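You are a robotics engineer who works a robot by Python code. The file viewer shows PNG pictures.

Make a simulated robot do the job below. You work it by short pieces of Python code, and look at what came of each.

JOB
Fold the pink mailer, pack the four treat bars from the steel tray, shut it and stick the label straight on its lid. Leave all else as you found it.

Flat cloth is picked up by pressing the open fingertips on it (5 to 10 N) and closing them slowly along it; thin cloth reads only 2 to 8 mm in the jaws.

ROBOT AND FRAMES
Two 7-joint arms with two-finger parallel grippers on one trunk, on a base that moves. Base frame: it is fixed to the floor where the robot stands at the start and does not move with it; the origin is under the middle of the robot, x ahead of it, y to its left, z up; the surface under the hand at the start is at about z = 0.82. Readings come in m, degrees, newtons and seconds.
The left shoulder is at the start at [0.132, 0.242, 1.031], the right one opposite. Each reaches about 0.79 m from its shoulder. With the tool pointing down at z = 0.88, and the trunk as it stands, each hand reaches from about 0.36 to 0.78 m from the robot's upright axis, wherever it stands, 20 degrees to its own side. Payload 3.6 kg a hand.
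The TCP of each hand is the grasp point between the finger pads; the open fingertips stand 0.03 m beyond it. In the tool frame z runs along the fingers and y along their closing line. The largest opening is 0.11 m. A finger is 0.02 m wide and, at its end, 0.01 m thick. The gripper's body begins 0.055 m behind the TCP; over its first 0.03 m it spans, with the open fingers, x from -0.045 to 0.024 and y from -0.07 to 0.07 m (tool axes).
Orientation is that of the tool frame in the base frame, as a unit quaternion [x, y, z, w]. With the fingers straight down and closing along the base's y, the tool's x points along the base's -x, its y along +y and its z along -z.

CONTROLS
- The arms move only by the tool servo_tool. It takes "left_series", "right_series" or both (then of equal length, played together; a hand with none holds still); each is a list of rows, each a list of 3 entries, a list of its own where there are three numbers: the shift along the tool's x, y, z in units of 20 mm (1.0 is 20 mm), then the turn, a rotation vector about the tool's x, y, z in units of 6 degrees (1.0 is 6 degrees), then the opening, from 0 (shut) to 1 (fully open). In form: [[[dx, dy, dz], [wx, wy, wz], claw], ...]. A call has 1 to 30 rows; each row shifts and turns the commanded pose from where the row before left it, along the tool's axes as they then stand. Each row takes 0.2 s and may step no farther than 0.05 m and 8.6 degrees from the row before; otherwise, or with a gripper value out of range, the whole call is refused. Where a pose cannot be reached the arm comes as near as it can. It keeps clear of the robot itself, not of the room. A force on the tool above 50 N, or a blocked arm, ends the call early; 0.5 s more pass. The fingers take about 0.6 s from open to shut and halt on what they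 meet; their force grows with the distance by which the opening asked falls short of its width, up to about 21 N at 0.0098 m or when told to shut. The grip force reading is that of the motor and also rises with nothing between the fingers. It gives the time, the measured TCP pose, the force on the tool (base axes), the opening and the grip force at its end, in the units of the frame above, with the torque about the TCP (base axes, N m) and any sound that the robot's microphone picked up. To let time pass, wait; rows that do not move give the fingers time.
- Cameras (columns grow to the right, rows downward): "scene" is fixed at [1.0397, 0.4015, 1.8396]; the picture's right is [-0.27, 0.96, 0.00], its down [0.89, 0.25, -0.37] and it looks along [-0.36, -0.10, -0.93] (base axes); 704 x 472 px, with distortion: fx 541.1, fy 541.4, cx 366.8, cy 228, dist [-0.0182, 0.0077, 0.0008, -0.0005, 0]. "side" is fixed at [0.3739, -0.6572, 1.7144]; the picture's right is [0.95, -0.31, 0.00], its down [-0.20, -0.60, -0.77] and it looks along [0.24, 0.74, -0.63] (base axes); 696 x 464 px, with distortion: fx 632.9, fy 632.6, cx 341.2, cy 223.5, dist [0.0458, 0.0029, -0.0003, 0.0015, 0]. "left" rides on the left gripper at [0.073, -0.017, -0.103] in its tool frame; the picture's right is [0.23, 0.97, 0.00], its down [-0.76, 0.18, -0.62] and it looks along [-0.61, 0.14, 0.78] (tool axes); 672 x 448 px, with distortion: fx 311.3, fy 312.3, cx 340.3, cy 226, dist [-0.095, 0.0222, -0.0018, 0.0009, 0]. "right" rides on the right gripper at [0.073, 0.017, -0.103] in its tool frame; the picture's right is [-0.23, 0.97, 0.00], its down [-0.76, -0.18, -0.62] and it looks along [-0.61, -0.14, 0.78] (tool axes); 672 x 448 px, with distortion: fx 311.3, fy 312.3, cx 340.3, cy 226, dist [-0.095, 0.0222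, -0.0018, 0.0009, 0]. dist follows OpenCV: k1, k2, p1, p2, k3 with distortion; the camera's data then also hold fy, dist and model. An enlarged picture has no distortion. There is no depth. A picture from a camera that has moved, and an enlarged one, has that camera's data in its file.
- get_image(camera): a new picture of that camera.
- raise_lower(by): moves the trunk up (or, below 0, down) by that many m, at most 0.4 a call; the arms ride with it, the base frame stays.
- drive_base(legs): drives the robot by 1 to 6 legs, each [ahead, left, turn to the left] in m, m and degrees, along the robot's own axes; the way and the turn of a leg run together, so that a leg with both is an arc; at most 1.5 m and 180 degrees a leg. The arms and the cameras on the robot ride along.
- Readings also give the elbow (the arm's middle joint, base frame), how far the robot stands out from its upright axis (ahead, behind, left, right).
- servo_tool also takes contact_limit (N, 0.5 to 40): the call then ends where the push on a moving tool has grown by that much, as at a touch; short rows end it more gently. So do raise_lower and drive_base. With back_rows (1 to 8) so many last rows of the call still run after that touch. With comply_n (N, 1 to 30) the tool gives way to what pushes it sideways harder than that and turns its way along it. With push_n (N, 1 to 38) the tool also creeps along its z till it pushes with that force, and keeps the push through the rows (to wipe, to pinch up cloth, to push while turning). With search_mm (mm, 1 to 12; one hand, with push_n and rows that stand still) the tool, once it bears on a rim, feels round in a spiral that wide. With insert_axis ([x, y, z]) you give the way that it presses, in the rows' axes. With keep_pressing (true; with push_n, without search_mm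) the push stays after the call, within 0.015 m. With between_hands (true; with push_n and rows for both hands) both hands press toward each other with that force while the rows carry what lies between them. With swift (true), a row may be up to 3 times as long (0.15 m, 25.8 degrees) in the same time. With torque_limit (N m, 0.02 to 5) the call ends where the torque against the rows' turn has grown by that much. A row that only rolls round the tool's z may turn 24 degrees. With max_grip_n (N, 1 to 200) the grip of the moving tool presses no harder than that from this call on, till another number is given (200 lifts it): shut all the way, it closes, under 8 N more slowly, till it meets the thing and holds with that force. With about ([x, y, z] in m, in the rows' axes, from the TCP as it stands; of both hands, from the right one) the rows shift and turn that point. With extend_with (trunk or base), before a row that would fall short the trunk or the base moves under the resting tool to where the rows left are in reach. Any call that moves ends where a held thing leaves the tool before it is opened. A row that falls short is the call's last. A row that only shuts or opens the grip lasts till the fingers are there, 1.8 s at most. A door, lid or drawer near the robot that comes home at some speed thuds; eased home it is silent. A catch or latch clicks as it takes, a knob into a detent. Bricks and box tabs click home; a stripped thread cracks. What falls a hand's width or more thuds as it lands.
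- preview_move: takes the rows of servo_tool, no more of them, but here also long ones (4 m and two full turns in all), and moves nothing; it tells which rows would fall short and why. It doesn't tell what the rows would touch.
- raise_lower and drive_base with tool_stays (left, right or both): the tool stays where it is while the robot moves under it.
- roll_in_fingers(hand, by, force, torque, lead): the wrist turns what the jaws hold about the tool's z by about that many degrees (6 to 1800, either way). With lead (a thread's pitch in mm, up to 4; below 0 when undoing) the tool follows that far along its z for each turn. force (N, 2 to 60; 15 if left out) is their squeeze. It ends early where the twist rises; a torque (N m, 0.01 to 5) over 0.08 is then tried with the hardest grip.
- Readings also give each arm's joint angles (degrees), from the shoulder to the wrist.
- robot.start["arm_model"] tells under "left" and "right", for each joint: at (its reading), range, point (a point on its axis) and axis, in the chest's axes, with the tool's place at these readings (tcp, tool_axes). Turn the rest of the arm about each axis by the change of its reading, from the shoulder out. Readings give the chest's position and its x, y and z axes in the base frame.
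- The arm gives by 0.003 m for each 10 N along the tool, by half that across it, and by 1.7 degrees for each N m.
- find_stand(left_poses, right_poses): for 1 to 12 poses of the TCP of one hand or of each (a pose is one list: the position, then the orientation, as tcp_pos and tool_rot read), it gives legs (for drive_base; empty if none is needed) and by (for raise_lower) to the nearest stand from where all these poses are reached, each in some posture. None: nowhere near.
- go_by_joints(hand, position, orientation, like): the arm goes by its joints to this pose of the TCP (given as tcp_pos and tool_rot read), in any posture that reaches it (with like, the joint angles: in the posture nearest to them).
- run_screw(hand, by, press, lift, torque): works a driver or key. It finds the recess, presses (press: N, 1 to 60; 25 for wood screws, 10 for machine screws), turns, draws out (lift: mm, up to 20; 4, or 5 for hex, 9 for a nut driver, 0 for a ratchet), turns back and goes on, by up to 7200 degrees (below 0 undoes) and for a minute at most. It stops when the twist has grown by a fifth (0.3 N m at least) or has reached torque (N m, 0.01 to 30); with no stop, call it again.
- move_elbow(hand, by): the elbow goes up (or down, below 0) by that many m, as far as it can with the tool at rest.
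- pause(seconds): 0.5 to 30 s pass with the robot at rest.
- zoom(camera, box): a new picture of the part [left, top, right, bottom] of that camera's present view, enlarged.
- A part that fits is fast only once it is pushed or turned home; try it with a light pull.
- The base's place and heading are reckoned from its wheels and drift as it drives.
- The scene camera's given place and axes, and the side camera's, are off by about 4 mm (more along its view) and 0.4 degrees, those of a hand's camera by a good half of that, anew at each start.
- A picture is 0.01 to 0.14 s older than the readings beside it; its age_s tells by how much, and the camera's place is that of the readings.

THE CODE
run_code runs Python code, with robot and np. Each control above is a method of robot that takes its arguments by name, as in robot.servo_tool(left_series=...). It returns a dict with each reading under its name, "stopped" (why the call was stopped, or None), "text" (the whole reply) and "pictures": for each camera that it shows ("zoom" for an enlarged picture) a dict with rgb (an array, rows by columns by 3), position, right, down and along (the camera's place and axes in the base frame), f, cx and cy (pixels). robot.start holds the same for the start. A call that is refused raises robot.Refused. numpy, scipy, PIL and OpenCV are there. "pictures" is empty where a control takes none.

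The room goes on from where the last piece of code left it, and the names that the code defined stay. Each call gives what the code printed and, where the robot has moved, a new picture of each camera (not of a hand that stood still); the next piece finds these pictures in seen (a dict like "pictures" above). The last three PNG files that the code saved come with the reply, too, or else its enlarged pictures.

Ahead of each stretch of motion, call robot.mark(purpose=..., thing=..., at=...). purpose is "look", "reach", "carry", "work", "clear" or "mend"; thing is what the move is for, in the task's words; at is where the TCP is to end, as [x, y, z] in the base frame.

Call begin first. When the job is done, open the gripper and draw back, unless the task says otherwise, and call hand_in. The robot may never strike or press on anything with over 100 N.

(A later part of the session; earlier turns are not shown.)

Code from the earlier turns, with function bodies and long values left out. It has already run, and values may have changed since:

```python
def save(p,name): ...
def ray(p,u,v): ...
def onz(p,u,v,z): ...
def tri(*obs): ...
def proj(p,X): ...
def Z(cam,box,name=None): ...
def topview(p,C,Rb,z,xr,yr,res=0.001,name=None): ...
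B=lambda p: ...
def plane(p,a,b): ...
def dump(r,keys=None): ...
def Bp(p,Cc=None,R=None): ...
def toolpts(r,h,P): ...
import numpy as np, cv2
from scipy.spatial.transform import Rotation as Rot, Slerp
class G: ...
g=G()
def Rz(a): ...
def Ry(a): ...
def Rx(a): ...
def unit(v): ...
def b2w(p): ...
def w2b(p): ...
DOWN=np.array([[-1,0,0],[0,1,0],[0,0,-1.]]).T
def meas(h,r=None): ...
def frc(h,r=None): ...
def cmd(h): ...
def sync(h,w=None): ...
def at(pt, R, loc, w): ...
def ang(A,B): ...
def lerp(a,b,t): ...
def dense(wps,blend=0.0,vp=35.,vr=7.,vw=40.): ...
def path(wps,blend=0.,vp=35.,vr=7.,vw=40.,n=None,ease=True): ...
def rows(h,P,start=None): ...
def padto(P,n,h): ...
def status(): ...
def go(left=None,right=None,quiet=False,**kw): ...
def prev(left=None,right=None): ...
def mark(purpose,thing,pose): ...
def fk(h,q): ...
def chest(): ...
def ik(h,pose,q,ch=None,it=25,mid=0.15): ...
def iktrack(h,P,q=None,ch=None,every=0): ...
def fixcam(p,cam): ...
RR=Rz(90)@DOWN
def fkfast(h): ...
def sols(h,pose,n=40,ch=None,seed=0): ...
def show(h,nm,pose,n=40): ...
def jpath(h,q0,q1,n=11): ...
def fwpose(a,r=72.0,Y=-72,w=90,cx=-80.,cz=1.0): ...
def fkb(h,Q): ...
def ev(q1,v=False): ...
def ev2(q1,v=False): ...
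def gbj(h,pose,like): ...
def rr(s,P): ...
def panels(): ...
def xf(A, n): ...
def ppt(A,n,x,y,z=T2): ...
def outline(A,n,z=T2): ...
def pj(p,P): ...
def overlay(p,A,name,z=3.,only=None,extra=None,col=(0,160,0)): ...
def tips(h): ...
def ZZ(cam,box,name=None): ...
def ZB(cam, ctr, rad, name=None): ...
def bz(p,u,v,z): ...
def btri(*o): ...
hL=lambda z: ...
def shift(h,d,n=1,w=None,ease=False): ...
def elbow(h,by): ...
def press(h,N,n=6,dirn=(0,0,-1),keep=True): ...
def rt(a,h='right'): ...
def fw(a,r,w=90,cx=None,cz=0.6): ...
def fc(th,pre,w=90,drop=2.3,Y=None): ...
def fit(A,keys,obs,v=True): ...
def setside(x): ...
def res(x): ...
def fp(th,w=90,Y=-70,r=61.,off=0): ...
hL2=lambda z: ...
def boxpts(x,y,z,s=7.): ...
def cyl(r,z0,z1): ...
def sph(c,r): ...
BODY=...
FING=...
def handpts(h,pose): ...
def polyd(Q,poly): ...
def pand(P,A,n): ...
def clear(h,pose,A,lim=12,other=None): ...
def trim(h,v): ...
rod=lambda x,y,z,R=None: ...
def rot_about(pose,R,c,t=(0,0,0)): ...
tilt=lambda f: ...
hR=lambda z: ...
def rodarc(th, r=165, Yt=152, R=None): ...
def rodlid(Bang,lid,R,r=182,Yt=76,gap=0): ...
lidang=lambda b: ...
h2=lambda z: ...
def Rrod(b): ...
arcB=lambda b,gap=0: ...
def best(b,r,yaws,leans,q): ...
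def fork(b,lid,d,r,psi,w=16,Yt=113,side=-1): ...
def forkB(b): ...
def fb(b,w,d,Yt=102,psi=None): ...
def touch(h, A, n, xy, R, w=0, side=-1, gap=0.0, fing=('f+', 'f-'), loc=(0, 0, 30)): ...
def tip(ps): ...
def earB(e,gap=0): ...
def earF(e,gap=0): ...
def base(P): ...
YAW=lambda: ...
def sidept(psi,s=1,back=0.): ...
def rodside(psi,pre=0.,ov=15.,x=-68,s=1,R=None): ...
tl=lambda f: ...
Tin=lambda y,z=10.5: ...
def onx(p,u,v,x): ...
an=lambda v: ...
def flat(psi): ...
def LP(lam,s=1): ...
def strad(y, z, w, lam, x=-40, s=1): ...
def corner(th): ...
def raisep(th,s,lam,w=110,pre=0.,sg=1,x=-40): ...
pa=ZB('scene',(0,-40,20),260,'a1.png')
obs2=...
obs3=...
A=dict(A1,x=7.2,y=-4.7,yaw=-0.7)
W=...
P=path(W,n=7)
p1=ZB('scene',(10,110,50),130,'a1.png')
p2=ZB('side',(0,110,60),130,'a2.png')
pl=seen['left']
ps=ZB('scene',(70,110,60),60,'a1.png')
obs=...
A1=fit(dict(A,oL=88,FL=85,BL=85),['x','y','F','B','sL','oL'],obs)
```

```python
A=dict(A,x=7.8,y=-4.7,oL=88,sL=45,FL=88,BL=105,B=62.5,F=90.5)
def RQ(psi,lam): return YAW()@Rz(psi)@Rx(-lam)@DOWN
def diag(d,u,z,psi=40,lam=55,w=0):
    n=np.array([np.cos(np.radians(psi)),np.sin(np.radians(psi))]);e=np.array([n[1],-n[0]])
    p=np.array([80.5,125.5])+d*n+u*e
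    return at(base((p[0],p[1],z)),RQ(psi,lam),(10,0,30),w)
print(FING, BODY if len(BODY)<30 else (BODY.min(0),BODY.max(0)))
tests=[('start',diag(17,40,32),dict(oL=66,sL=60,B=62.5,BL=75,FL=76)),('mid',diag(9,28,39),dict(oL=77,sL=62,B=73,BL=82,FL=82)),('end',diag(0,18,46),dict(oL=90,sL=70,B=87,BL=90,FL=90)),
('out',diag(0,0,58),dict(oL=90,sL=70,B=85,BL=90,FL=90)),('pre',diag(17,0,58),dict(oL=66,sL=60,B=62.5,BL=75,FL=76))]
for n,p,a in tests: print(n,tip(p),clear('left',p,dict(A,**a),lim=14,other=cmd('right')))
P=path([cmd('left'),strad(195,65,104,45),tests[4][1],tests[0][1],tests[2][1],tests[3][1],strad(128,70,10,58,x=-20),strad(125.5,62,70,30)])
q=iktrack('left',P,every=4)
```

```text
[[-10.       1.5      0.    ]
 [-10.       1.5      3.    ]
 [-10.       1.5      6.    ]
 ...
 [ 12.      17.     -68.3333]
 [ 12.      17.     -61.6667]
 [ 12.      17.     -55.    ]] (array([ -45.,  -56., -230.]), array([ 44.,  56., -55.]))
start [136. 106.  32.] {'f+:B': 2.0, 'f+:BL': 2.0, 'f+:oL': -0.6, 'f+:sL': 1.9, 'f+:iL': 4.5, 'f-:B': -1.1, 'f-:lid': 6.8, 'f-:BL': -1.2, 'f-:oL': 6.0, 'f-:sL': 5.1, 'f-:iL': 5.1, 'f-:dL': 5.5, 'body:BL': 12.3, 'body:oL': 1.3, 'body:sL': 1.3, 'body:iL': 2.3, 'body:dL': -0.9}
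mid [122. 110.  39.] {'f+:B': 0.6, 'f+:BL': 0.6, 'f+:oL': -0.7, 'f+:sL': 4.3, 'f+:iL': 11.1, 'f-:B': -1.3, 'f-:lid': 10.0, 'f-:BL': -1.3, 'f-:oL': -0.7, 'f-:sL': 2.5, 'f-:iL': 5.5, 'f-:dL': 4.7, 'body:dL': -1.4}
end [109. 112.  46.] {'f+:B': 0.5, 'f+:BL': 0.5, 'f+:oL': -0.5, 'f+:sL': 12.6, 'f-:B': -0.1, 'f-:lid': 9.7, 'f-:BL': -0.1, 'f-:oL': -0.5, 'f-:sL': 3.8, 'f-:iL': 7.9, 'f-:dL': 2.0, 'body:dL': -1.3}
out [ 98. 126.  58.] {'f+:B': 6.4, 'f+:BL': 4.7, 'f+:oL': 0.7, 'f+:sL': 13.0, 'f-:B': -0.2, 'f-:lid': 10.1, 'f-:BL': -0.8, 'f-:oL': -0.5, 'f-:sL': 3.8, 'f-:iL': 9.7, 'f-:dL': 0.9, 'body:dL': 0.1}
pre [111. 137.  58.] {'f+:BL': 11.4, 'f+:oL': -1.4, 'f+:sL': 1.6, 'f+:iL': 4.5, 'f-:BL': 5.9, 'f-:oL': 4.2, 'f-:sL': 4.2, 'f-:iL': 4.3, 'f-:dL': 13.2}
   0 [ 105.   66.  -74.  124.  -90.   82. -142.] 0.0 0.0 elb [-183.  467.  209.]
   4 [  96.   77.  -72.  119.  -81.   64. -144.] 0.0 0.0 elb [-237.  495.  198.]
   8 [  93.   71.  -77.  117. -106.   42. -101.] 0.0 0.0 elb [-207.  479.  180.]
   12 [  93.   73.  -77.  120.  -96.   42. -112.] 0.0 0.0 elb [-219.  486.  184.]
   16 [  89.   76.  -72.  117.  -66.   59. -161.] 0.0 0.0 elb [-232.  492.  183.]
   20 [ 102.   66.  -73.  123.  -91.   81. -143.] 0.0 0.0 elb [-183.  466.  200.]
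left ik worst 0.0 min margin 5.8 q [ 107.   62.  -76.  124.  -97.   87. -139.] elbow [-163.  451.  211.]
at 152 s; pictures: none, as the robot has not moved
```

```python
def RW(lam,psi=0,pit=0,roll=0): return YAW()@Rz(psi)@Ry(-pit)@Rx(-lam)@RR@Rz(roll)
def pivot(R,w,x,z,th=89.5,sg=1,fy=1):
    # pivot finger (tool +y if fy=1): its nearest tip corner lies on the outer wall's outer face at angle th; tip pad-edge centre at base x, z
    Rb=YAW().T@R; a=np.radians(th); n=np.array([0,sg*np.sin(a),-np.cos(a)])
    cs=[Rb@np.array([i,fy*j,0]) for i in (-10,10) for j in (0,10)]
    m=min(c@n for c in cs)
    y=sg*124+ (1.5-m+np.cos(a)*(z-1.5))/n[1]
    return at(base((x,y,z)),R,(0,fy*w/2,30),w)
def other(p,fy=1):
    R,t=xf(A,'base');return (R.T@(p[0]+p[1]@np.array([0,-fy*p[2]/2,30])-t)).round()
for lam in (50,58):
  print('lam',lam)
  T=[('out',pivot(RW(lam,6),110,15,52),dict(oL=89,sL=45,B=62.5,BL=105,FL=89)),('in',pivot(RW(lam,-7),110,15,52),dict(oL=89,sL=45,B=62.5,BL=105,FL=89)),
   ('mid',pivot(RW(lam,-9),86,10,52),dict(oL=89,sL=55,B=76,BL=100,FL=89)),('end',pivot(RW(lam,-10),76,5,52),dict(oL=89,sL=70,B=91,BL=90,FL=89)),
   ('off',pivot(RW(lam,5),80,5,54),dict(oL=89,sL=70,B=86,BL=90,FL=89)),('fw',pivot(RW(lam,6,10),66,-15,58),dict(oL=89,sL=70,B=86,BL=90,FL=89))]
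  for n,p,a in T: print(n,other(p),clear('left',p,dict(A,**a),lim=14,other=cmd('right')))
  P=path([cmd('left')]+[t[1] for t in T]);q=iktrack('left',P,every=5)
```

```text
lam 50
out [124. 145.  52.] {'f+:FL': 10.0, 'f+:oL': -0.6, 'f+:sL': 10.2}
in [124. 119.  52.] {'f+:FL': 9.5, 'f+:oL': -0.3, 'f+:sL': 10.4, 'f-:B': 10.4, 'f-:lid': 11.1, 'f-:BL': 12.0, 'f-:dL': 11.1, 'body:dL': 12.1}
mid [ 95. 119.  52.] {'f+:FL': 6.6, 'f+:oL': -0.3, 'f+:sL': 10.4, 'f-:B': -1.0, 'f-:lid': 8.4, 'f-:BL': -0.5, 'f-:dL': 7.9, 'cam:dL': -0.9}
end [ 80. 119.  52.] {'f+:FL': 5.7, 'f+:BL': 6.5, 'f+:oL': -0.2, 'f+:sL': 10.4, 'f-:B': -0.3, 'f-:lid': 10.7, 'f-:BL': 0.9, 'f-:oL': 0.4, 'f-:sL': 6.8, 'f-:iL': 10.2, 'f-:dL': 11.1, 'cam:dL': 10.8}
off [ 85. 140.  54.] {'f+:FL': 5.4, 'f+:BL': 7.2, 'f+:oL': -0.6, 'f+:sL': 8.8, 'f-:B': 12.7, 'f-:BL': 12.7, 'f-:oL': 9.4, 'cam:dL': 9.3}
fw [ 50. 140.  69.] {'f+:FL': 3.5, 'f+:oL': -0.6, 'f+:sL': 6.7, 'f+:iL': 12.8, 'f-:BL': 13.7, 'f-:oL': 7.7, 'f-:sL': 7.7, 'f-:iL': 13.8, 'f-:dL': 11.4}
   0 [ 106.   62.  -75.  123.  -93.   83. -135.] 0.0 0.0 elb [-165.  454.  210.]
   5 [ 101.   64.  -75.  114.  -86.   80. -116.] 0.0 0.0 elb [-173.  459.  195.]
   10 [ 96.  65. -74. 105. -80.  75. -93.] 0.0 0.0 elb [-177.  461.  183.]
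   15 [ 96.  59. -76.  92. -75.  81. -88.] 0.0 0.0 elb [-153.  441.  176.]
   20 [ 93.  74. -73. 116. -79.  61. -68.] 0.0 0.0 elb [-221.  487.  186.]
left ik worst 0.0 min margin 20.7 q [ 92.  75. -73. 119. -79.  59. -67.] elbow [-228.  491.  188.]
lam 58
out [124. 144.  52.] {'f+:FL': 10.0, 'f+:oL': -0.6, 'f+:sL': 10.7}
in [124. 118.  52.] {'f+:FL': 9.9, 'f+:oL': -0.3, 'f+:sL': 10.9, 'f-:B': 10.6, 'f-:lid': 11.1, 'f-:BL': 12.1, 'f-:dL': 11.1}
mid [ 95. 118.  52.] {'f+:FL': 7.1, 'f+:oL': -0.3, 'f+:sL': 10.9, 'f-:B': -0.6, 'f-:lid': 8.8, 'f-:BL': -0.6, 'f-:dL': 9.2, 'cam:dL': 10.7}
end [ 80. 118.  52.] {'f+:FL': 6.0, 'f+:BL': 6.9, 'f+:oL': -0.3, 'f+:sL': 10.9, 'f-:B': -0.1, 'f-:lid': 11.2, 'f-:BL': 1.0, 'f-:oL': 0.6, 'f-:sL': 8.0, 'f-:iL': 11.5, 'f-:dL': 12.0}
off [ 85. 139.  54.] {'f+:FL': 5.6, 'f+:BL': 7.3, 'f+:oL': -0.6, 'f+:sL': 9.0, 'f-:B': 12.7, 'f-:BL': 12.7, 'f-:oL': 9.4}
fw [ 50. 139.  69.] {'f+:FL': 3.5, 'f+:oL': -0.7, 'f+:sL': 6.5, 'f+:iL': 12.1, 'f-:oL': 8.0, 'f-:sL': 8.0, 'f-:iL': 13.8, 'f-:dL': 11.6}
   0 [ 106.   62.  -75.  123.  -92.   83. -136.] 0.0 0.0 elb [-166.  454.  210.]
   5 [  99.   64.  -74.  112.  -82.   78. -119.] 0.0 0.0 elb [-176.  461.  191.]
   10 [ 93.  66. -73. 103. -72.  72. -99.] 0.0 0.0 elb [-183.  464.  176.]
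   15 [ 92.  60. -74.  90. -66.  78. -94.] 0.0 0.0 elb [-161.  446.  165.]
   20 [ 87.  75. -72. 114. -66.  55. -79.] 0.0 0.0 elb [-230.  491.  179.]
left ik worst 0.0 min margin 20.8 q [ 87.  77. -71. 117. -67.  53. -78.] elbow [-238.  495.  182.]
at 152 s; pictures: none, as the robot has not moved
```

```python
def REZ(e,z,fy=1):
    e=np.array(e,float);e/=np.linalg.norm(e);z=np.array(z,float);z-=e*(z@e);z/=np.linalg.norm(z)
    y=-fy*e;return YAW()@np.array([np.cross(y,z),y,z]).T
def pivpath(K,n,th=89.5,**kw):
    # K: list of (R,w,x,z); smooth spline, contact kept at every row
    from scipy.spatial.transform import RotationSpline
    from scipy.interpolate import PchipInterpolator
    d=[0]
    for a,b in zip(K,K[1:]):
        d.append(d[-1]+max(np.degrees(Rot.from_matrix(a[0].T@b[0]).magnitude())/7,abs(a[1]-b[1])/18,abs(a[2]-b[2])/16,0.5))
    sp=RotationSpline(d,Rot.from_matrix([k[0] for k in K]));ip=PchipInterpolator(d,[k[1:] for k in K])
    s=np.linspace(0,1,n+1)[1:];s=0.75*s+0.25*(3*s**2-2*s**3)
    out=[]
    for t in s*d[-1]:
        t=min(t,d[-1]);w,x,z=ip(t);out.append(pivot(sp(t).as_matrix(),float(w),x,z,th,**kw))
    print('len',round(d[-1],1));return out
c0=cmd('left')
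K=[(c0[1],104,-43,62),(REZ((.55,-.5,.67),(.1,-.72,-.68)),84,-38,59),(REZ((.8,-.15,.58),(.2,-.8,-.56)),76,-28,56),(REZ((.88,.14,.45),(.3,-.82,-.5)),78,-16,54),
(REZ((.98,.14,.1),(.15,-.84,-.52)),96,0,52),(RW(58,4),110,14,52),(RW(58,-9),110,14,52)]
PO=pivpath(K,23)
AO=dict(A,oL=89,sL=45,B=62.5,BL=105,FL=89)
pv_=c0
for p in PO:
    c={k:v for k,v in clear('left',p,AO,lim=13,other=cmd('right')).items() if not k.startswith('f+')}
    print(other(p),round(p[2]),round(np.degrees(Rot.from_matrix(pv_[1].T@p[1]).magnitude()),1),c);pv_=p
q=iktrack('left',PO)
```

```text
len 17.6
[-36.  45. 121.] 101 4.2 {}
[-29.  50. 121.] 99 4.5 {'f-:iL': 12.0}
[-22.  56. 121.] 96 4.8 {'f-:iL': 9.5}
[-15.  63. 121.] 93 5.1 {'f-:iL': 10.6}
[ -8.  70. 120.] 90 5.3 {'f-:iL': 12.8}
[ -1.  77. 119.] 88 5.5 {}
[  5.  85. 117.] 85 5.6 {}
[ 11.  92. 114.] 83 5.7 {}
[ 17.  99. 110.] 80 5.8 {}
[ 23. 107. 106.] 78 5.9 {}
[ 28. 114. 103.] 76 6.1 {}
[ 34. 122. 100.] 76 6.3 {}
[ 40. 130.  97.] 76 6.4 {}
[ 46. 138.  94.] 77 6.1 {}
[ 53. 144.  89.] 78 5.5 {}
[ 62. 148.  83.] 81 5.4 {}
[ 72. 149.  76.] 85 5.8 {}
[ 85. 148.  68.] 91 6.0 {}
[101. 145.  59.] 99 5.9 {}
[123. 140.  52.] 110 5.0 {}
[124. 132.  50.] 110 4.4 {}
[124. 122.  51.] 110 4.8 {'f-:B': 10.6, 'f-:lid': 12.4, 'f-:BL': 11.4, 'f-:dL': 12.5}
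[123. 114.  52.] 110 4.4 {'f-:B': 9.1, 'f-:lid': 9.0, 'f-:BL': 11.2, 'f-:dL': 9.0}
left ik worst 0.0 min margin 18.1 q [  94.   57.  -76.   86.  -67.   84. -100.] elbow [-148.  435.  166.]
at 152 s; pictures: none, as the robot has not moved
```

```python
mark('work','back wall of the mailer',PO[-1])
go(left=PO)
p1=ZB('scene',(50,120,50),130,'a1.png'); p2=ZB('side',(30,120,60),130,'a2.png')
```

```text
left tcp [ 82.5 144.   66.8] err [ 0.6  1.8 -1.1] rot err [0.8 0.1 0.1] F,T [-0.   1.7 -1.2] [ 0.04 -0.06 -0.08] w 0.1101 0.1 q [94.0, 57.0, -75.8, 86.3, -67.8, 84.4, -99.6] elb [-146.  435.  168.]
right tcp [-71.2 -75.8  51.5] err [ 1.4 -1.8 -1.9] rot err [-1.2 -0.5 -0.5] F,T [ 3.3 -2.1 13.1] [-0.1  -0.22 -0.27] w 0.003 20.6 q [142.7, 22.1, -123.4, 120.0, -73.8, 43.6, -26.6] elb [-155. -391.  363.]
t 157.0 stopped None chest [-399.  -32.  215.] ["left joints allow a turn about the tool's z of: [70.0, -280.0]"]
at 157 s; pictures: scene, left, side, a1.png, a2.png
```

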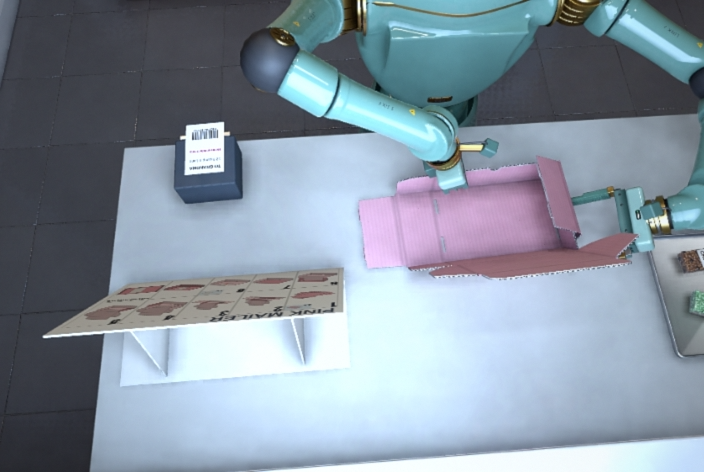

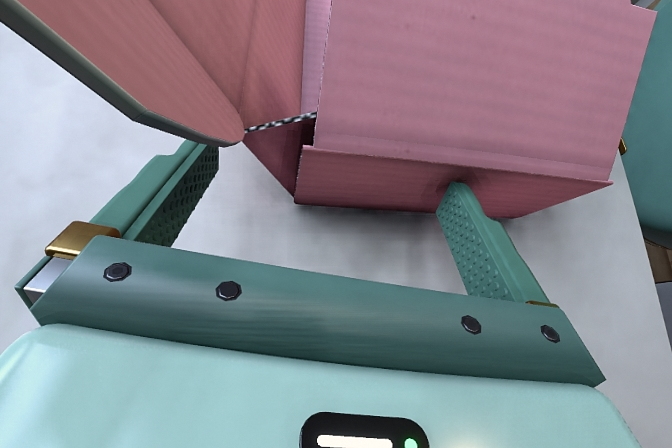

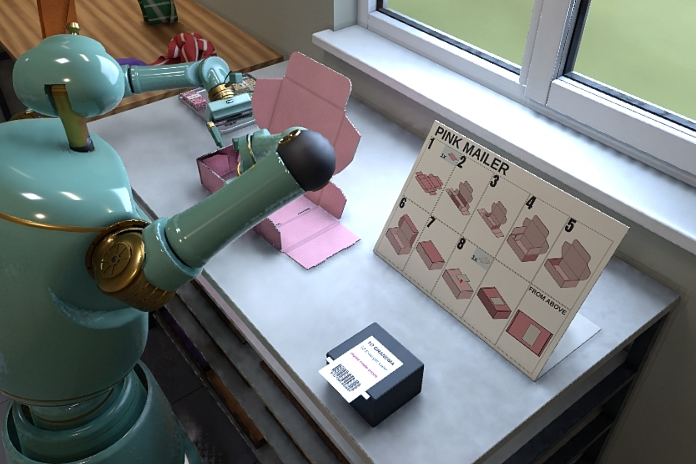

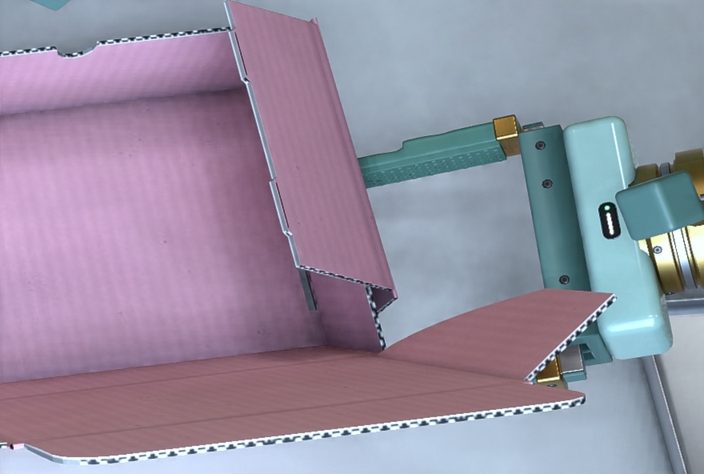

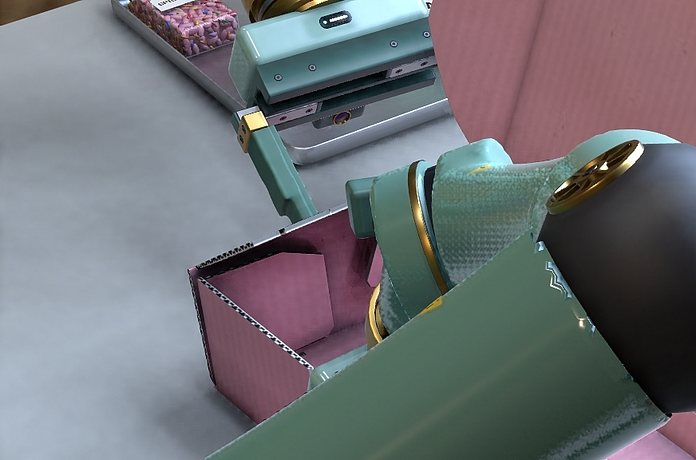

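```python
pl=seen['left']
obs=[(pl,611,183,'oL',(-80.5,197,0)),(pl,303,148,'oL',(80.5,197,0)),(pl,295,203,'oL',(80.5,124,0)),(pl,243,139,'B',(153.3,120,0)),
(p1,299,266,'iL',(73.3,274,1.5)),(p1,396,296,'oL',(80.5,197,1.5)),(p1,614,296,'dL',(277.5,176,1.5)),(p1,315,19,'oL',(-80.5,197,1.5)),
(p2,190,271,'oL',(-80.5,197,1.5)),(p2,201,279,'F',(-152,120,1.5)),(p2,215,386,'oL',(-80.5,124,1.5))]
A1=fit(A,['x','y','yaw','F','B','sL','oL'],obs)
trim('left',(0.3,0.8,-0.6))
K=[(RW(58,-9),110,14,52),(RW(58,-11),92,10,52),(RW(58,-13),77,6,52)]
PC=pivpath(K,6,th=90)
for b in (86,88,90,92): print(b,other(PC[-1]),clear('left',PC[-1],dict(A,oL=90,B=b,BL=90,sL=70),lim=3))
```

```text
{'x': 10.0, 'y': -5.4, 'yaw': -2.0, 'F': 89.9, 'B': 64.8, 'sL': 37.0, 'oL': 87.7} res mm [ 2.2  2.7  3.2  2.5  2.2  4.8 -4.3 -0.1  0.4  1.  -2.1  3.  -4.3 -0.5 -2.4  1.6  2.   0.9  0.1  0.2 -0.1  0.1]
len 1.8
86 [ 81. 113.  52.] {'f+:oL': 0.3, 'f-:B': -1.5, 'f-:BL': -1.3, 'f-:oL': 2.9}
88 [ 81. 113.  52.] {'f+:oL': 0.3, 'f-:B': -1.4, 'f-:BL': 0.3, 'f-:oL': 2.9}
90 [ 81. 113.  52.] {'f+:oL': 0.3, 'f-:B': -0.2, 'f-:BL': 2.5, 'f-:oL': 2.9}
92 [ 81. 113.  52.] {'f+:oL': 0.3, 'f-:B': 1.9, 'f-:oL': 2.9}
at 157 s; pictures: none, as the robot has not moved
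```

```python
A=dict(A,x=8.6,y=-5.0,yaw=-1.1)
PC=pivpath(K,6,th=90)
go(left=PC+[PC[-1]]*2)
p1=ZB('scene',(40,100,60),130,'a1.png'); p2=ZB('side',(30,120,60),130,'a2.png')
```

```text
len 1.8
left tcp [ 61.7 141.   67.6] err [ 1.2 -0.1 -0.3] rot err [ 0.6 -0.1  0.1] F,T [1.4 2.1 0.2] [-0.    0.02  0.02] w 0.0772 0.6 q [93.7, 58.3, -75.7, 89.6, -67.8, 86.3, -101.5] elb [-151.  439.  167.]
right tcp [-72.3 -75.9  51.2] err [ 0.3 -1.9 -2.2] rot err [-1.  -0.3  0.2] F,T [ 0.5 -2.8 12.9] [-0.02 -0.1   0.05] w 0.003 21.5 q [142.4, 22.3, -123.1, 119.9, -73.4, 44.1, -28.0] elb [-154. -394.  362.]
t 158.6 stopped None chest [-399.  -32.  215.] ["left joints allow a turn about the tool's z of: [70.0, -300.0]"]
at 159 s; pictures: scene, left, side, a1.png, a2.png
```

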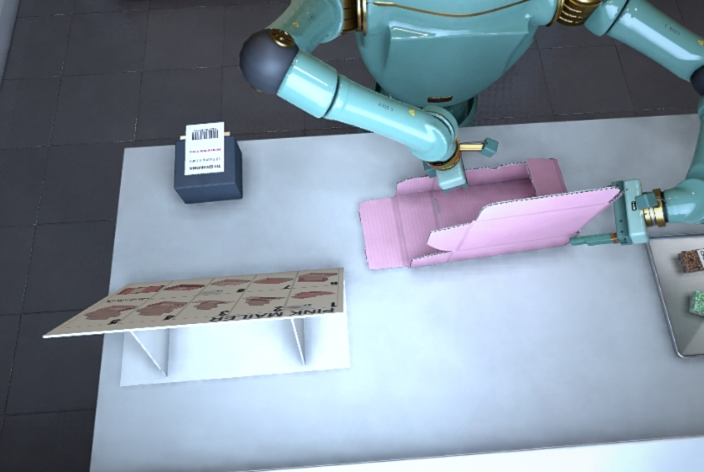

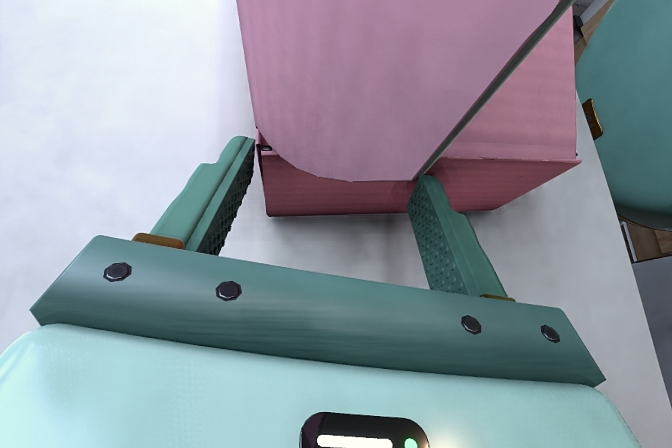

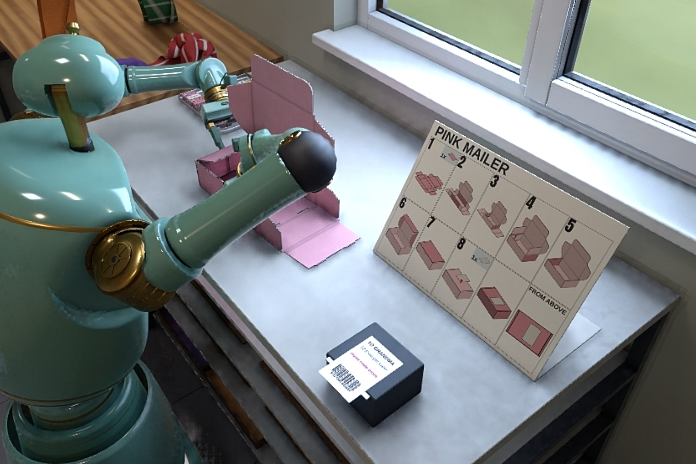

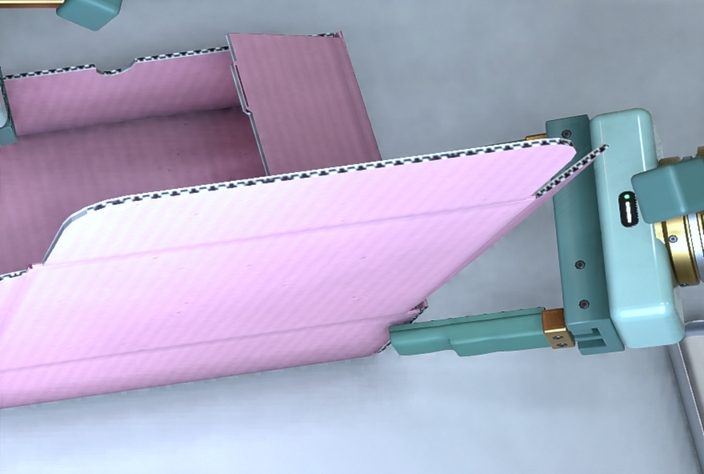

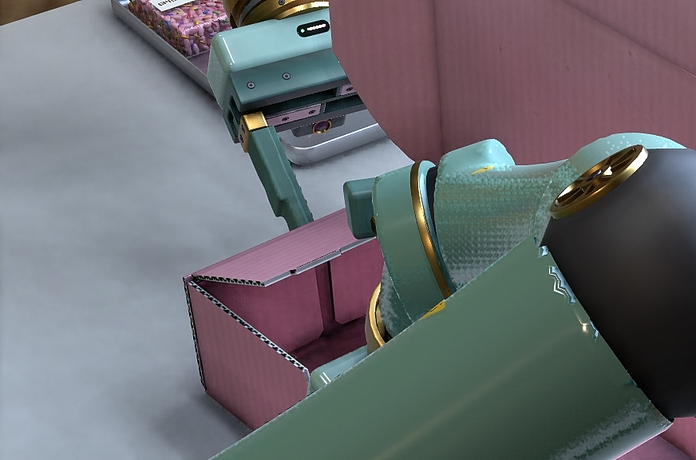

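```python
pl=seen['left']
obs=[(pl,579,161,'oL',(-80.5,197,0)),(pl,260,150,'oL',(80.5,197,0)),(pl,267,215,'oL',(80.5,124,0)),
(p1,229,35,'iL',(-73.3,274,1.5)),(p1,341,32,'oL',(-80.5,197,1.5)),(p1,606,147,'dL',(277.5,176,1.5)),(p1,377,353,'base',(80,124,0)),
(p2,185,279,'oL',(-80.5,197,1.5)),(p2,204,393,'oL',(-80.5,124,1.5)),(p2,264,285,'iL',(-73.3,274,1.5))]
A1=fit(dict(A,B=90,sL=65),['x','y','yaw','B','sL','oL'],obs)
print(btri((p1,229,35),(p2,264,285)))
ps=ZB('side',(20,120,50),50,'a1.png')
```

```text
{'x': 5.3, 'y': -2.0, 'yaw': -1.9, 'B': 86.0, 'sL': 45.2, 'oL': 93.6} res mm [ 3.7  2.2  4.3  0.4  3.5  3.5 -0.3  0.5 -1.7  2.9 -3.8  1.6 -0.1  4.3  2.5  0.3 -0.  -3.3  0.9 -0.7]
(array([-67.2,  50.1, 103.5]), [0.0, 0.0])
at 159 s; pictures: a1.png
```

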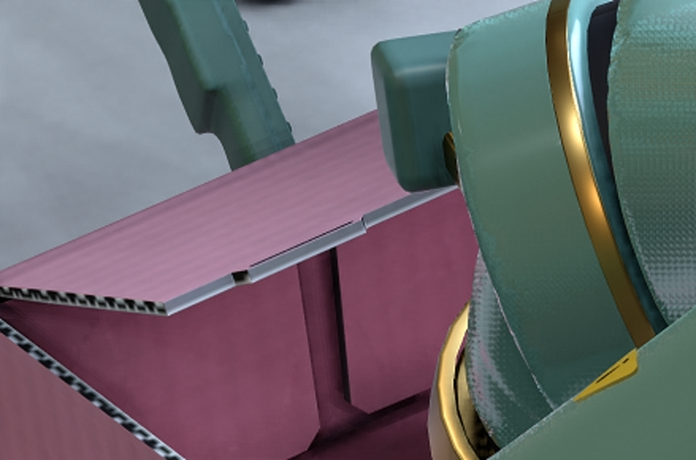

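```python
A=dict(A,x=7.6,y=-4.8,yaw=-1.1,oL=89.5,sL=48,iL=20,B=89,BL=89,FL=89)
K=[(RW(58,-13),77,6,52),(RW(58,-4),79,5,52),(RW(58,7),75,-2,53),(REZ((.88,.14,.45),(.25,-.82,-.5)),66,-20,55),(REZ((.8,-.15,.58),(.2,-.8,-.56)),68,-31,57),(REZ((.55,-.5,.67),(.1,-.72,-.68)),77,-37,60),(LP(37),84,-38,62)]
PO=pivpath(K,22,th=90.7)
pv_=cmd('left')
for p in PO:
    c={k:v for k,v in clear('left',p,A,lim=13,other=cmd('right')).items() if not k.startswith('f+')}
    print(other(p),round(p[2]),round(np.degrees(Rot.from_matrix(pv_[1].T@p[1]).magnitude()),1),c);pv_=p
q=iktrack('left',PO)
```

```text
len 18.3
[ 83. 118.  52.] 79 4.1 {'f-:B': 1.6, 'f-:lid': 11.5, 'f-:BL': 2.5, 'f-:oL': 3.8, 'f-:sL': 11.0, 'f-:dL': 12.4}
[ 84. 125.  52.] 79 5.0 {'f-:B': 2.4, 'f-:BL': 2.4, 'f-:oL': 3.2, 'f-:sL': 12.6}
[ 79. 133.  52.] 77 5.6 {'f-:B': 6.4, 'f-:BL': 6.4, 'f-:oL': 2.0}
[ 72. 141.  53.] 75 5.2 {'f-:oL': 9.6}
[ 65. 145.  58.] 73 5.1 {}
[ 57. 147.  66.] 70 6.4 {}
[ 49. 146.  74.] 68 7.5 {'f-:dL': 8.1}
[ 41. 143.  82.] 66 7.5 {'f-:dL': 11.1}
[ 34. 137.  88.] 66 6.7 {}
[ 29. 130.  93.] 67 6.5 {}
[ 25. 122.  96.] 68 6.7 {'f-:sL': 12.3, 'f-:iL': 12.3}
[ 21. 115.  99.] 69 6.6 {'f-:iL': 12.5}
[ 16. 107. 103.] 72 6.5 {}
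[ 12. 100. 108.] 74 6.4 {}
[  7.  92. 111.] 77 6.3 {}
[  1.  85. 113.] 78 6.2 {}
[ -5.  79. 115.] 80 6.0 {}
[-12.  73. 115.] 81 5.8 {}
[-19.  68. 115.] 82 5.5 {'f-:iL': 12.4}
[-25.  64. 115.] 83 5.3 {'f-:iL': 10.4}
[-32.  60. 114.] 84 4.9 {'f-:iL': 8.2}
[-38.  58. 113.] 84 4.6 {'f-:iL': 6.1}
left ik worst 0.0 min margin 17.1 q [ 103.   64.  -72.  123.  -92.   82. -142.] elbow [-174.  460.  201.]
at 159 s; pictures: none, as the robot has not moved
```

```python
mark('work','left inner wall of the mailer',PO[-1])
go(left=PO)
p1=ZB('scene',(40,100,60),130,'a1.png'); p2=ZB('side',(0,110,60),100,'a2.png')
```

```text
left tcp [-29.6 104.  112.2] err [-1.4 -1.1  1. ] rot err [0.8 0.  0.1] F,T [-0.   2.6 -0.5] [ 0.13 -0.04  0.  ] w 0.0844 0.5 q [102.8, 63.7, -72.2, 123.2, -92.5, 82.3, -140.8] elb [-176.  459.  204.]
right tcp [-72.6 -75.9  51.1] err [-0.  -1.9 -2.3] rot err [-1.  -0.3  0.4] F,T [ 0.8 -0.8 13.5] [-0.05 -0.11  0.03] w 0.003 21.2 q [141.9, 22.2, -123.2, 119.7, -73.5, 43.8, -28.1] elb [-154. -395.  362.]
t 163.6 stopped None chest [-400.  -32.  216.] ["left joints allow a turn about the tool's z of: [30.0, -310.0]"]
at 164 s; pictures: scene, left, side, a1.png, a2.png
```

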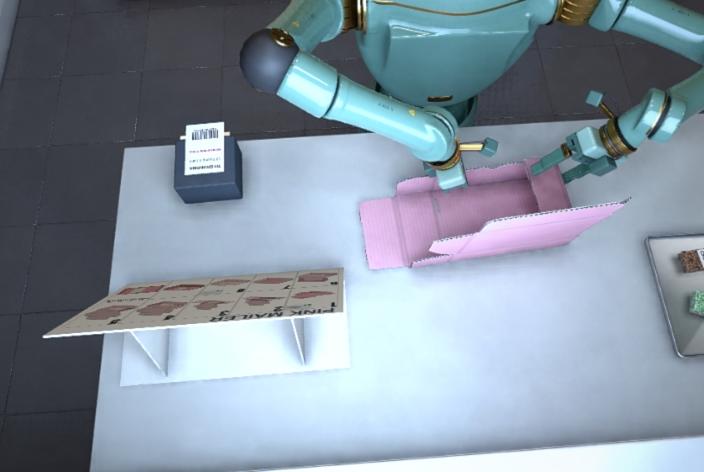

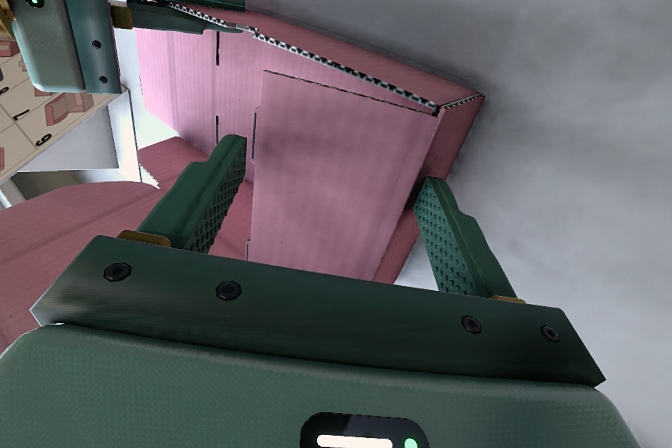

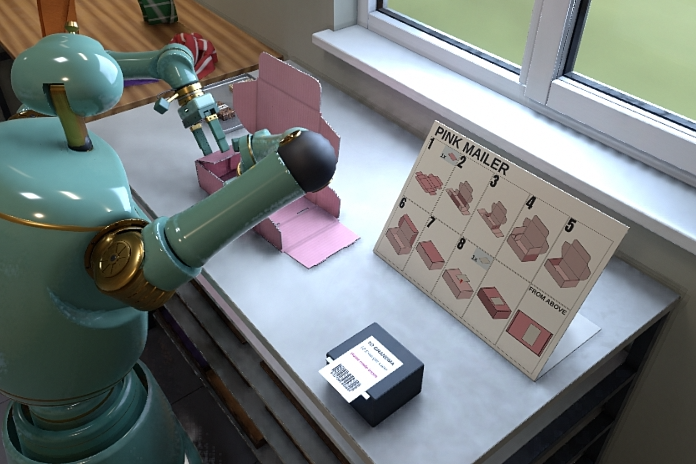

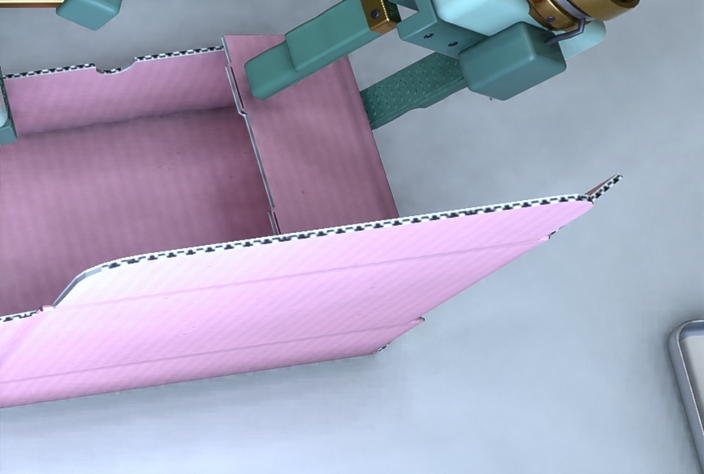

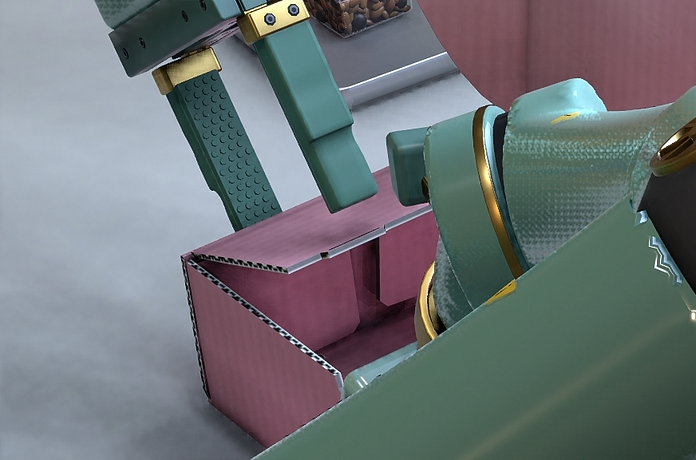

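```python
def rollp(phi,lam,r=58,x=-38,sg=1,yo=125.2,ex=0.):
    sl=min(phi+70,103.);a=np.radians(sl);f=np.radians(phi)
    H=np.array([124,74.5])+7*np.array([-np.sin(a),np.cos(a)])
    Pi=H+r*np.array([-np.cos(f),-np.sin(f)])+1.5*np.array([-np.sin(f),np.cos(f)])
    l=np.radians(lam);w=(yo-Pi[0])/np.cos(l);zo=Pi[1]-w*np.sin(l)
    return strad(yo,zo,w-ex,lam,x=x,s=sg)
trim('left',(-0.8,-0.6,0.5))
W=[cmd('left')]+[rollp(f,l,r) for f,l,r in [(-15,29,59),(-7,24,58),(0,20,58),(8,15,58),(16,11,58),(25,6.5,58),(35,3,58),(45,1,58),(52,0,58)]]
P=path(W,n=14)
for p in P: print(other(p),round(p[2]),round((p[0]+p[1]@np.array([0,p[2]/2,30]))[2]),{k:v for k,v in clear('left',p,dict(A,B=86),lim=25,other=cmd('right')).items() if k[0]!='f'})
q=iktrack('left',P)
go(left=P)
p1=ZB('scene',(40,100,60),130,'a1.png'); p2=ZB('side',(0,110,50),100,'a2.png')
```

```text
[-39.  58. 109.] 82 62 {}
[-38.  59. 103.] 78 61 {}
[-38.  61.  96.] 73 60 {}
[-38.  61.  91.] 72 59 {}
[-38.  60.  85.] 71 57 {}
[-38.  60.  80.] 70 55 {}
[-38.  59.  74.] 69 53 {}
[-38.  60.  69.] 68 52 {}
[-38.  61.  62.] 66 49 {}
[-38.  62.  56.] 64 46 {}
[-38.  65.  49.] 61 43 {}
[-38.  69.  41.] 56 38 {'body:iL': 19.2}
[-38.  76.  32.] 50 32 {'body:iL': 10.4}
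[-38.  80.  28.] 45 28 {'body:iL': 5.7}
left ik worst 0.0 min margin 20.9 q [ 117.   44.  -93.  120. -118.  109. -135.] elbow [-100.  379.  246.]
left tcp [-28.1  98.1  58.4] err [ 0.3 -0.6  0.3] rot err [ 0.4 -0.1  0.2] F,T [-0.5 -2.2  1.4] [-0.1   0.05  0.  ] w 0.0456 1.4 q [117.3, 43.3, -92.9, 120.0, -118.2, 109.5, -134.4] elb [-98. 377. 249.]
right tcp [-72.6 -75.9  51.1] err [-0.  -1.9 -2.3] rot err [-1.1 -0.2  0.2] F,T [ 0.3  0.7 14.5] [-0.09 -0.13  0.06] w 0.003 21.3 q [142.0, 22.1, -123.3, 119.7, -73.6, 43.8, -27.9] elb [-155. -393.  360.]
t 166.9 stopped None chest [-400.  -32.  216.] ["left joints allow a turn about the tool's z of: [40.0, -340.0]"]
at 167 s; pictures: scene, left, side, a1.png, a2.png
```

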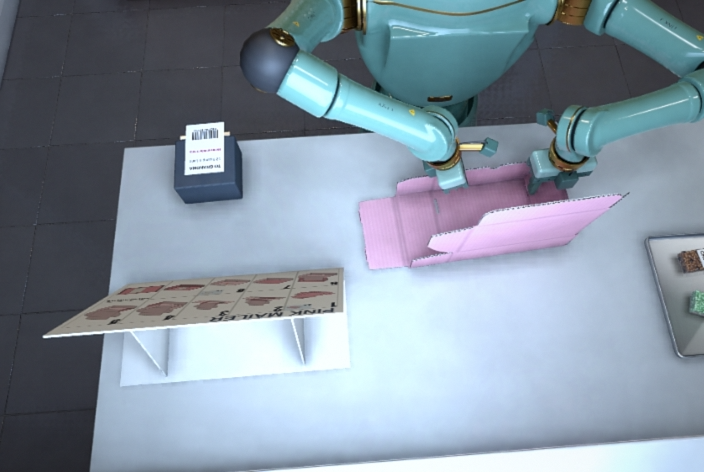

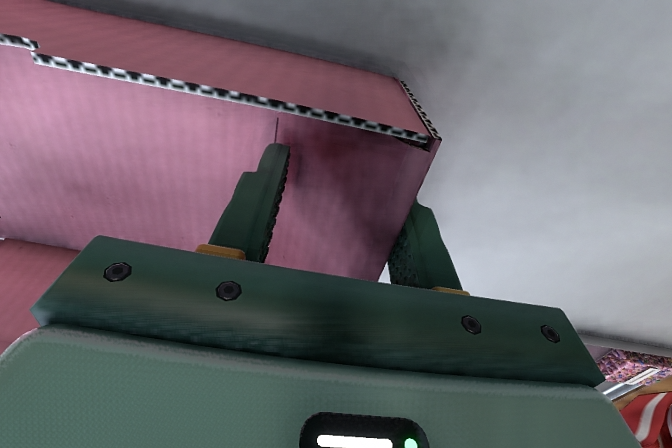

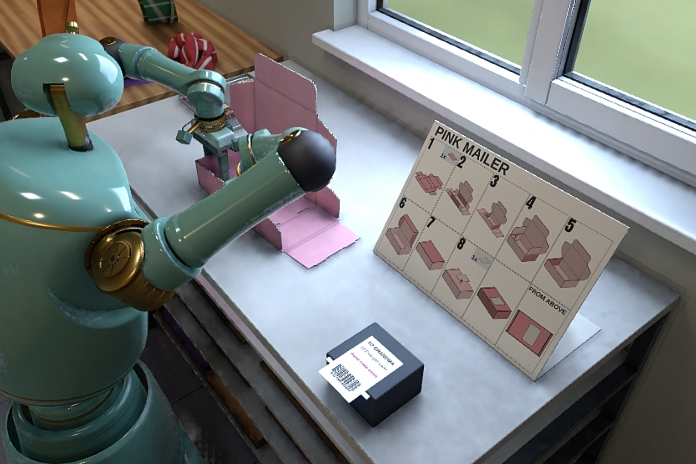

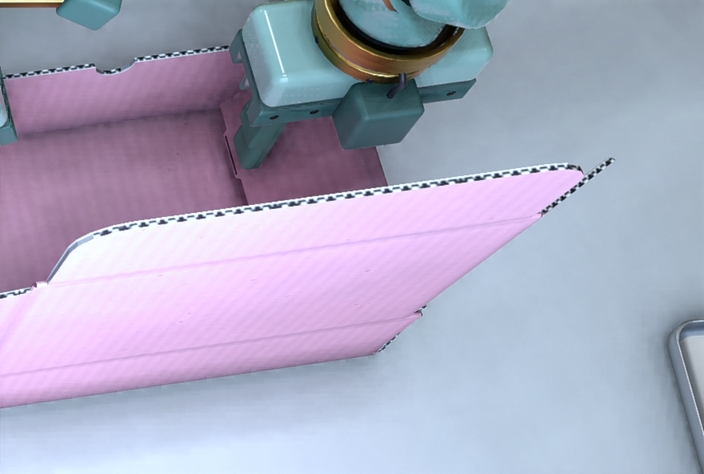

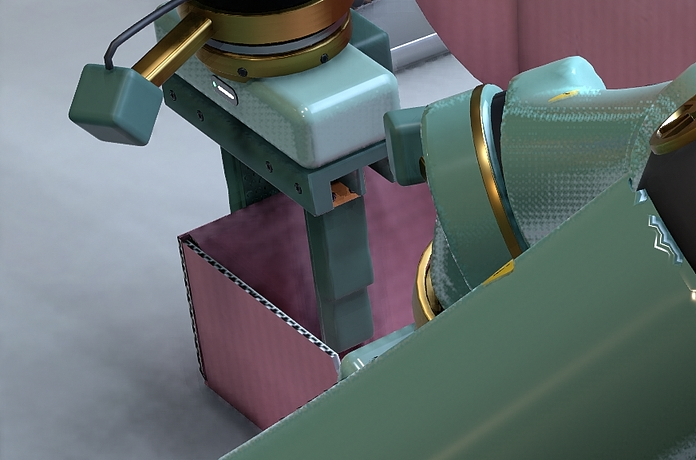

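```python
W=[cmd('left')]+[rollp(f,0,r) for f,r in [(60,58.5),(68,59),(76,60),(83,60.5),(90,61)]]
P=path(W,n=8)
e=W[-1];P+=[(e[0],e[1],4),(e[0],e[1],0),(e[0],e[1],0),(e[0],e[1],0)]
print(tip(e),e[2])
go(left=P)
print(g.last['text'][-600:])
p1=ZB('scene',(0,100,40),100,'a1.png'); p2=ZB('side',(0,110,40),100,'a2.png')
```

```text
[-28. 116.  12.] 9.520590453496652
left tcp [-28.3 109.   50.9] err [-0.2 -7.3  9. ] rot err [-1.3 -0.4 -0. ] F,T [ -2.  -20.4  19.5] [-0.88  0.09  0.14] w 0.0254 20.6 q [115.8, 46.9, -93.0, 121.3, -118.3, 107.0, -135.6] elb [-112.  395.  238.]
right tcp [-73.  -72.9  53.1] err [-0.5  1.1 -0.3] rot err [-1.1 -0.3  0.3] F,T [ 2.2  6.9 12.9] [-0.25 -0.08  0.03] w 0.003 20.4 q [141.8, 21.6, -123.1, 119.3, -73.6, 43.7, -27.7] elb [-154. -389.  360.]
t 169.4 stopped None chest [-402.  -33.  217.] ["left joints allow a turn about the tool's z of: [40.0, -340.0]"]
7.2, 12.9]
right_mean force: [-1.3, 7.38, 12.79]
right_still pressing with: 14
right_ft_torque: [-0.19, -0.18, 0.03]
right_gripper_width: 0.003
right_finger_force: 20.4
right_joint angles: [141.8, 21.6, -123.1, 119.3, -73.6, 43.7, -27.7]
right_elbow: [0.5698, 0.1279, 1.1804]
left joints allow a turn about the tool's z of: [40.0, -340.0]
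trunk travel left (down, up): [-0.149, 0.615]
robot x, y, heading: [0.0914, 0.3109, 19.5]
stands out: [0.528, 0.305, 0.511, 0.405]
chest position: [0.1962, 0.3486, 1.037]
chest axes: [[0.8964, 0.3144, -0.3123], [-0.3305, 0.9438, 0.0016], [0.2952, 0.1018, 0.95]]
at 169 s; pictures: scene, left, side, a1.png, a2.png
```

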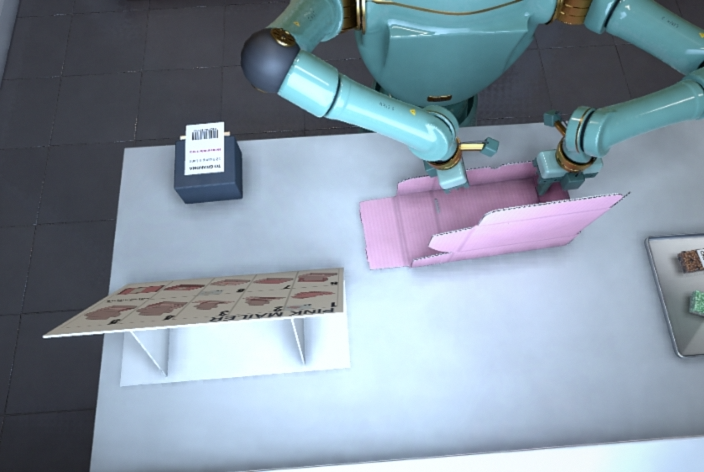

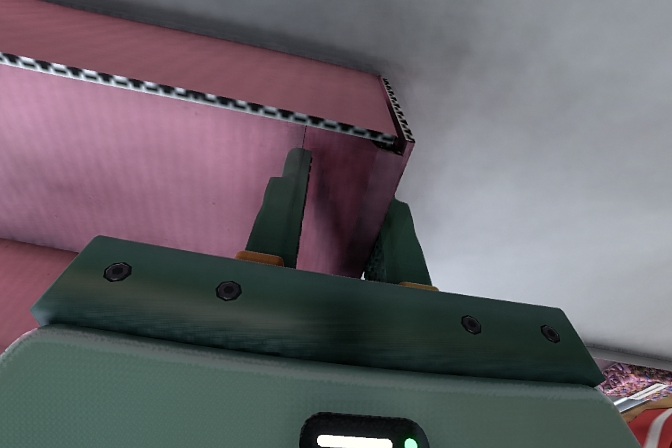

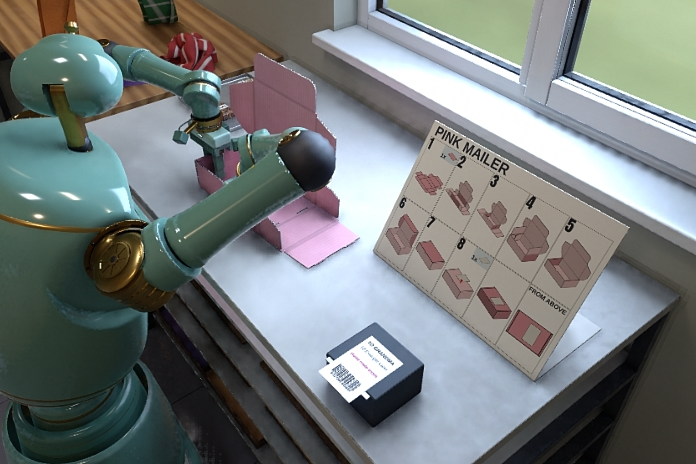

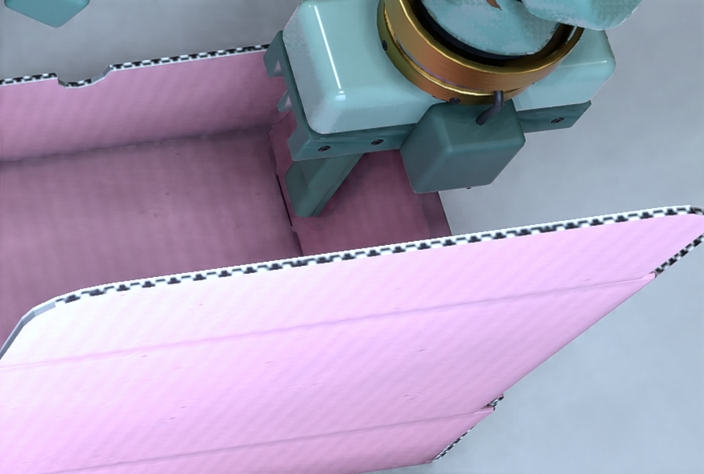

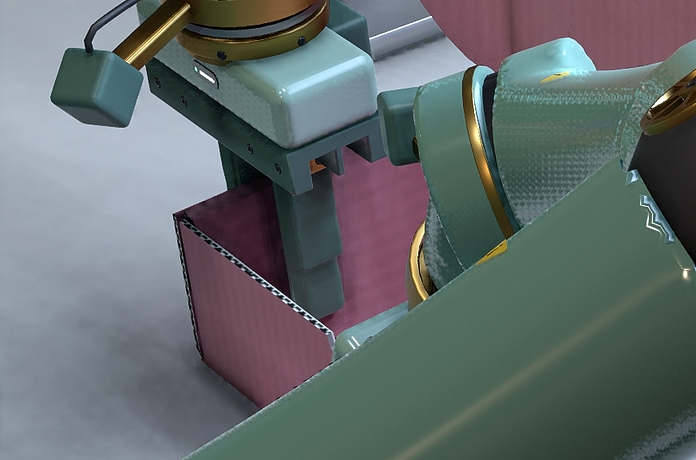

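```python
P=shift('left',(0,-1,10),n=4)
go(left=P+[P[-1]]*3)
print([l for l in g.last['text'].split('\n') if 'sound' in l or 'click' in l or 'hear' in l])
p1=ZB('scene',(0,100,40),100,'a1.png'); p2=ZB('side',(-50,110,50),60,'a2.png')
```

```text
left tcp [-27.8 114.4  52.2] err [ 0.3 -1.   0.3] rot err [-0.6 -0.2  0.3] F,T [  0.1 -12.6  -0.4] [-0.78 -0.03  0.23] w 0.0249 19.8 q [116.3, 46.9, -93.1, 121.6, -118.3, 107.7, -135.4] elb [-109.  394.  241.]
right tcp [-71.7 -71.8  51.6] err [ 0.9  2.2 -1.8] rot err [-0.6 -0.2  0.6] F,T [ 0.2 10.9 13.7] [-0.02 -0.11  0.13] w 0.003 21.1 q [141.7, 21.8, -123.0, 119.5, -73.6, 43.5, -27.8] elb [-152. -389.  360.]
t 170.9 stopped None chest [-401.  -32.  217.] ["left joints allow a turn about the tool's z of: [40.0, -340.0]"]
[]
at 171 s; pictures: scene, side, a1.png, a2.png
```

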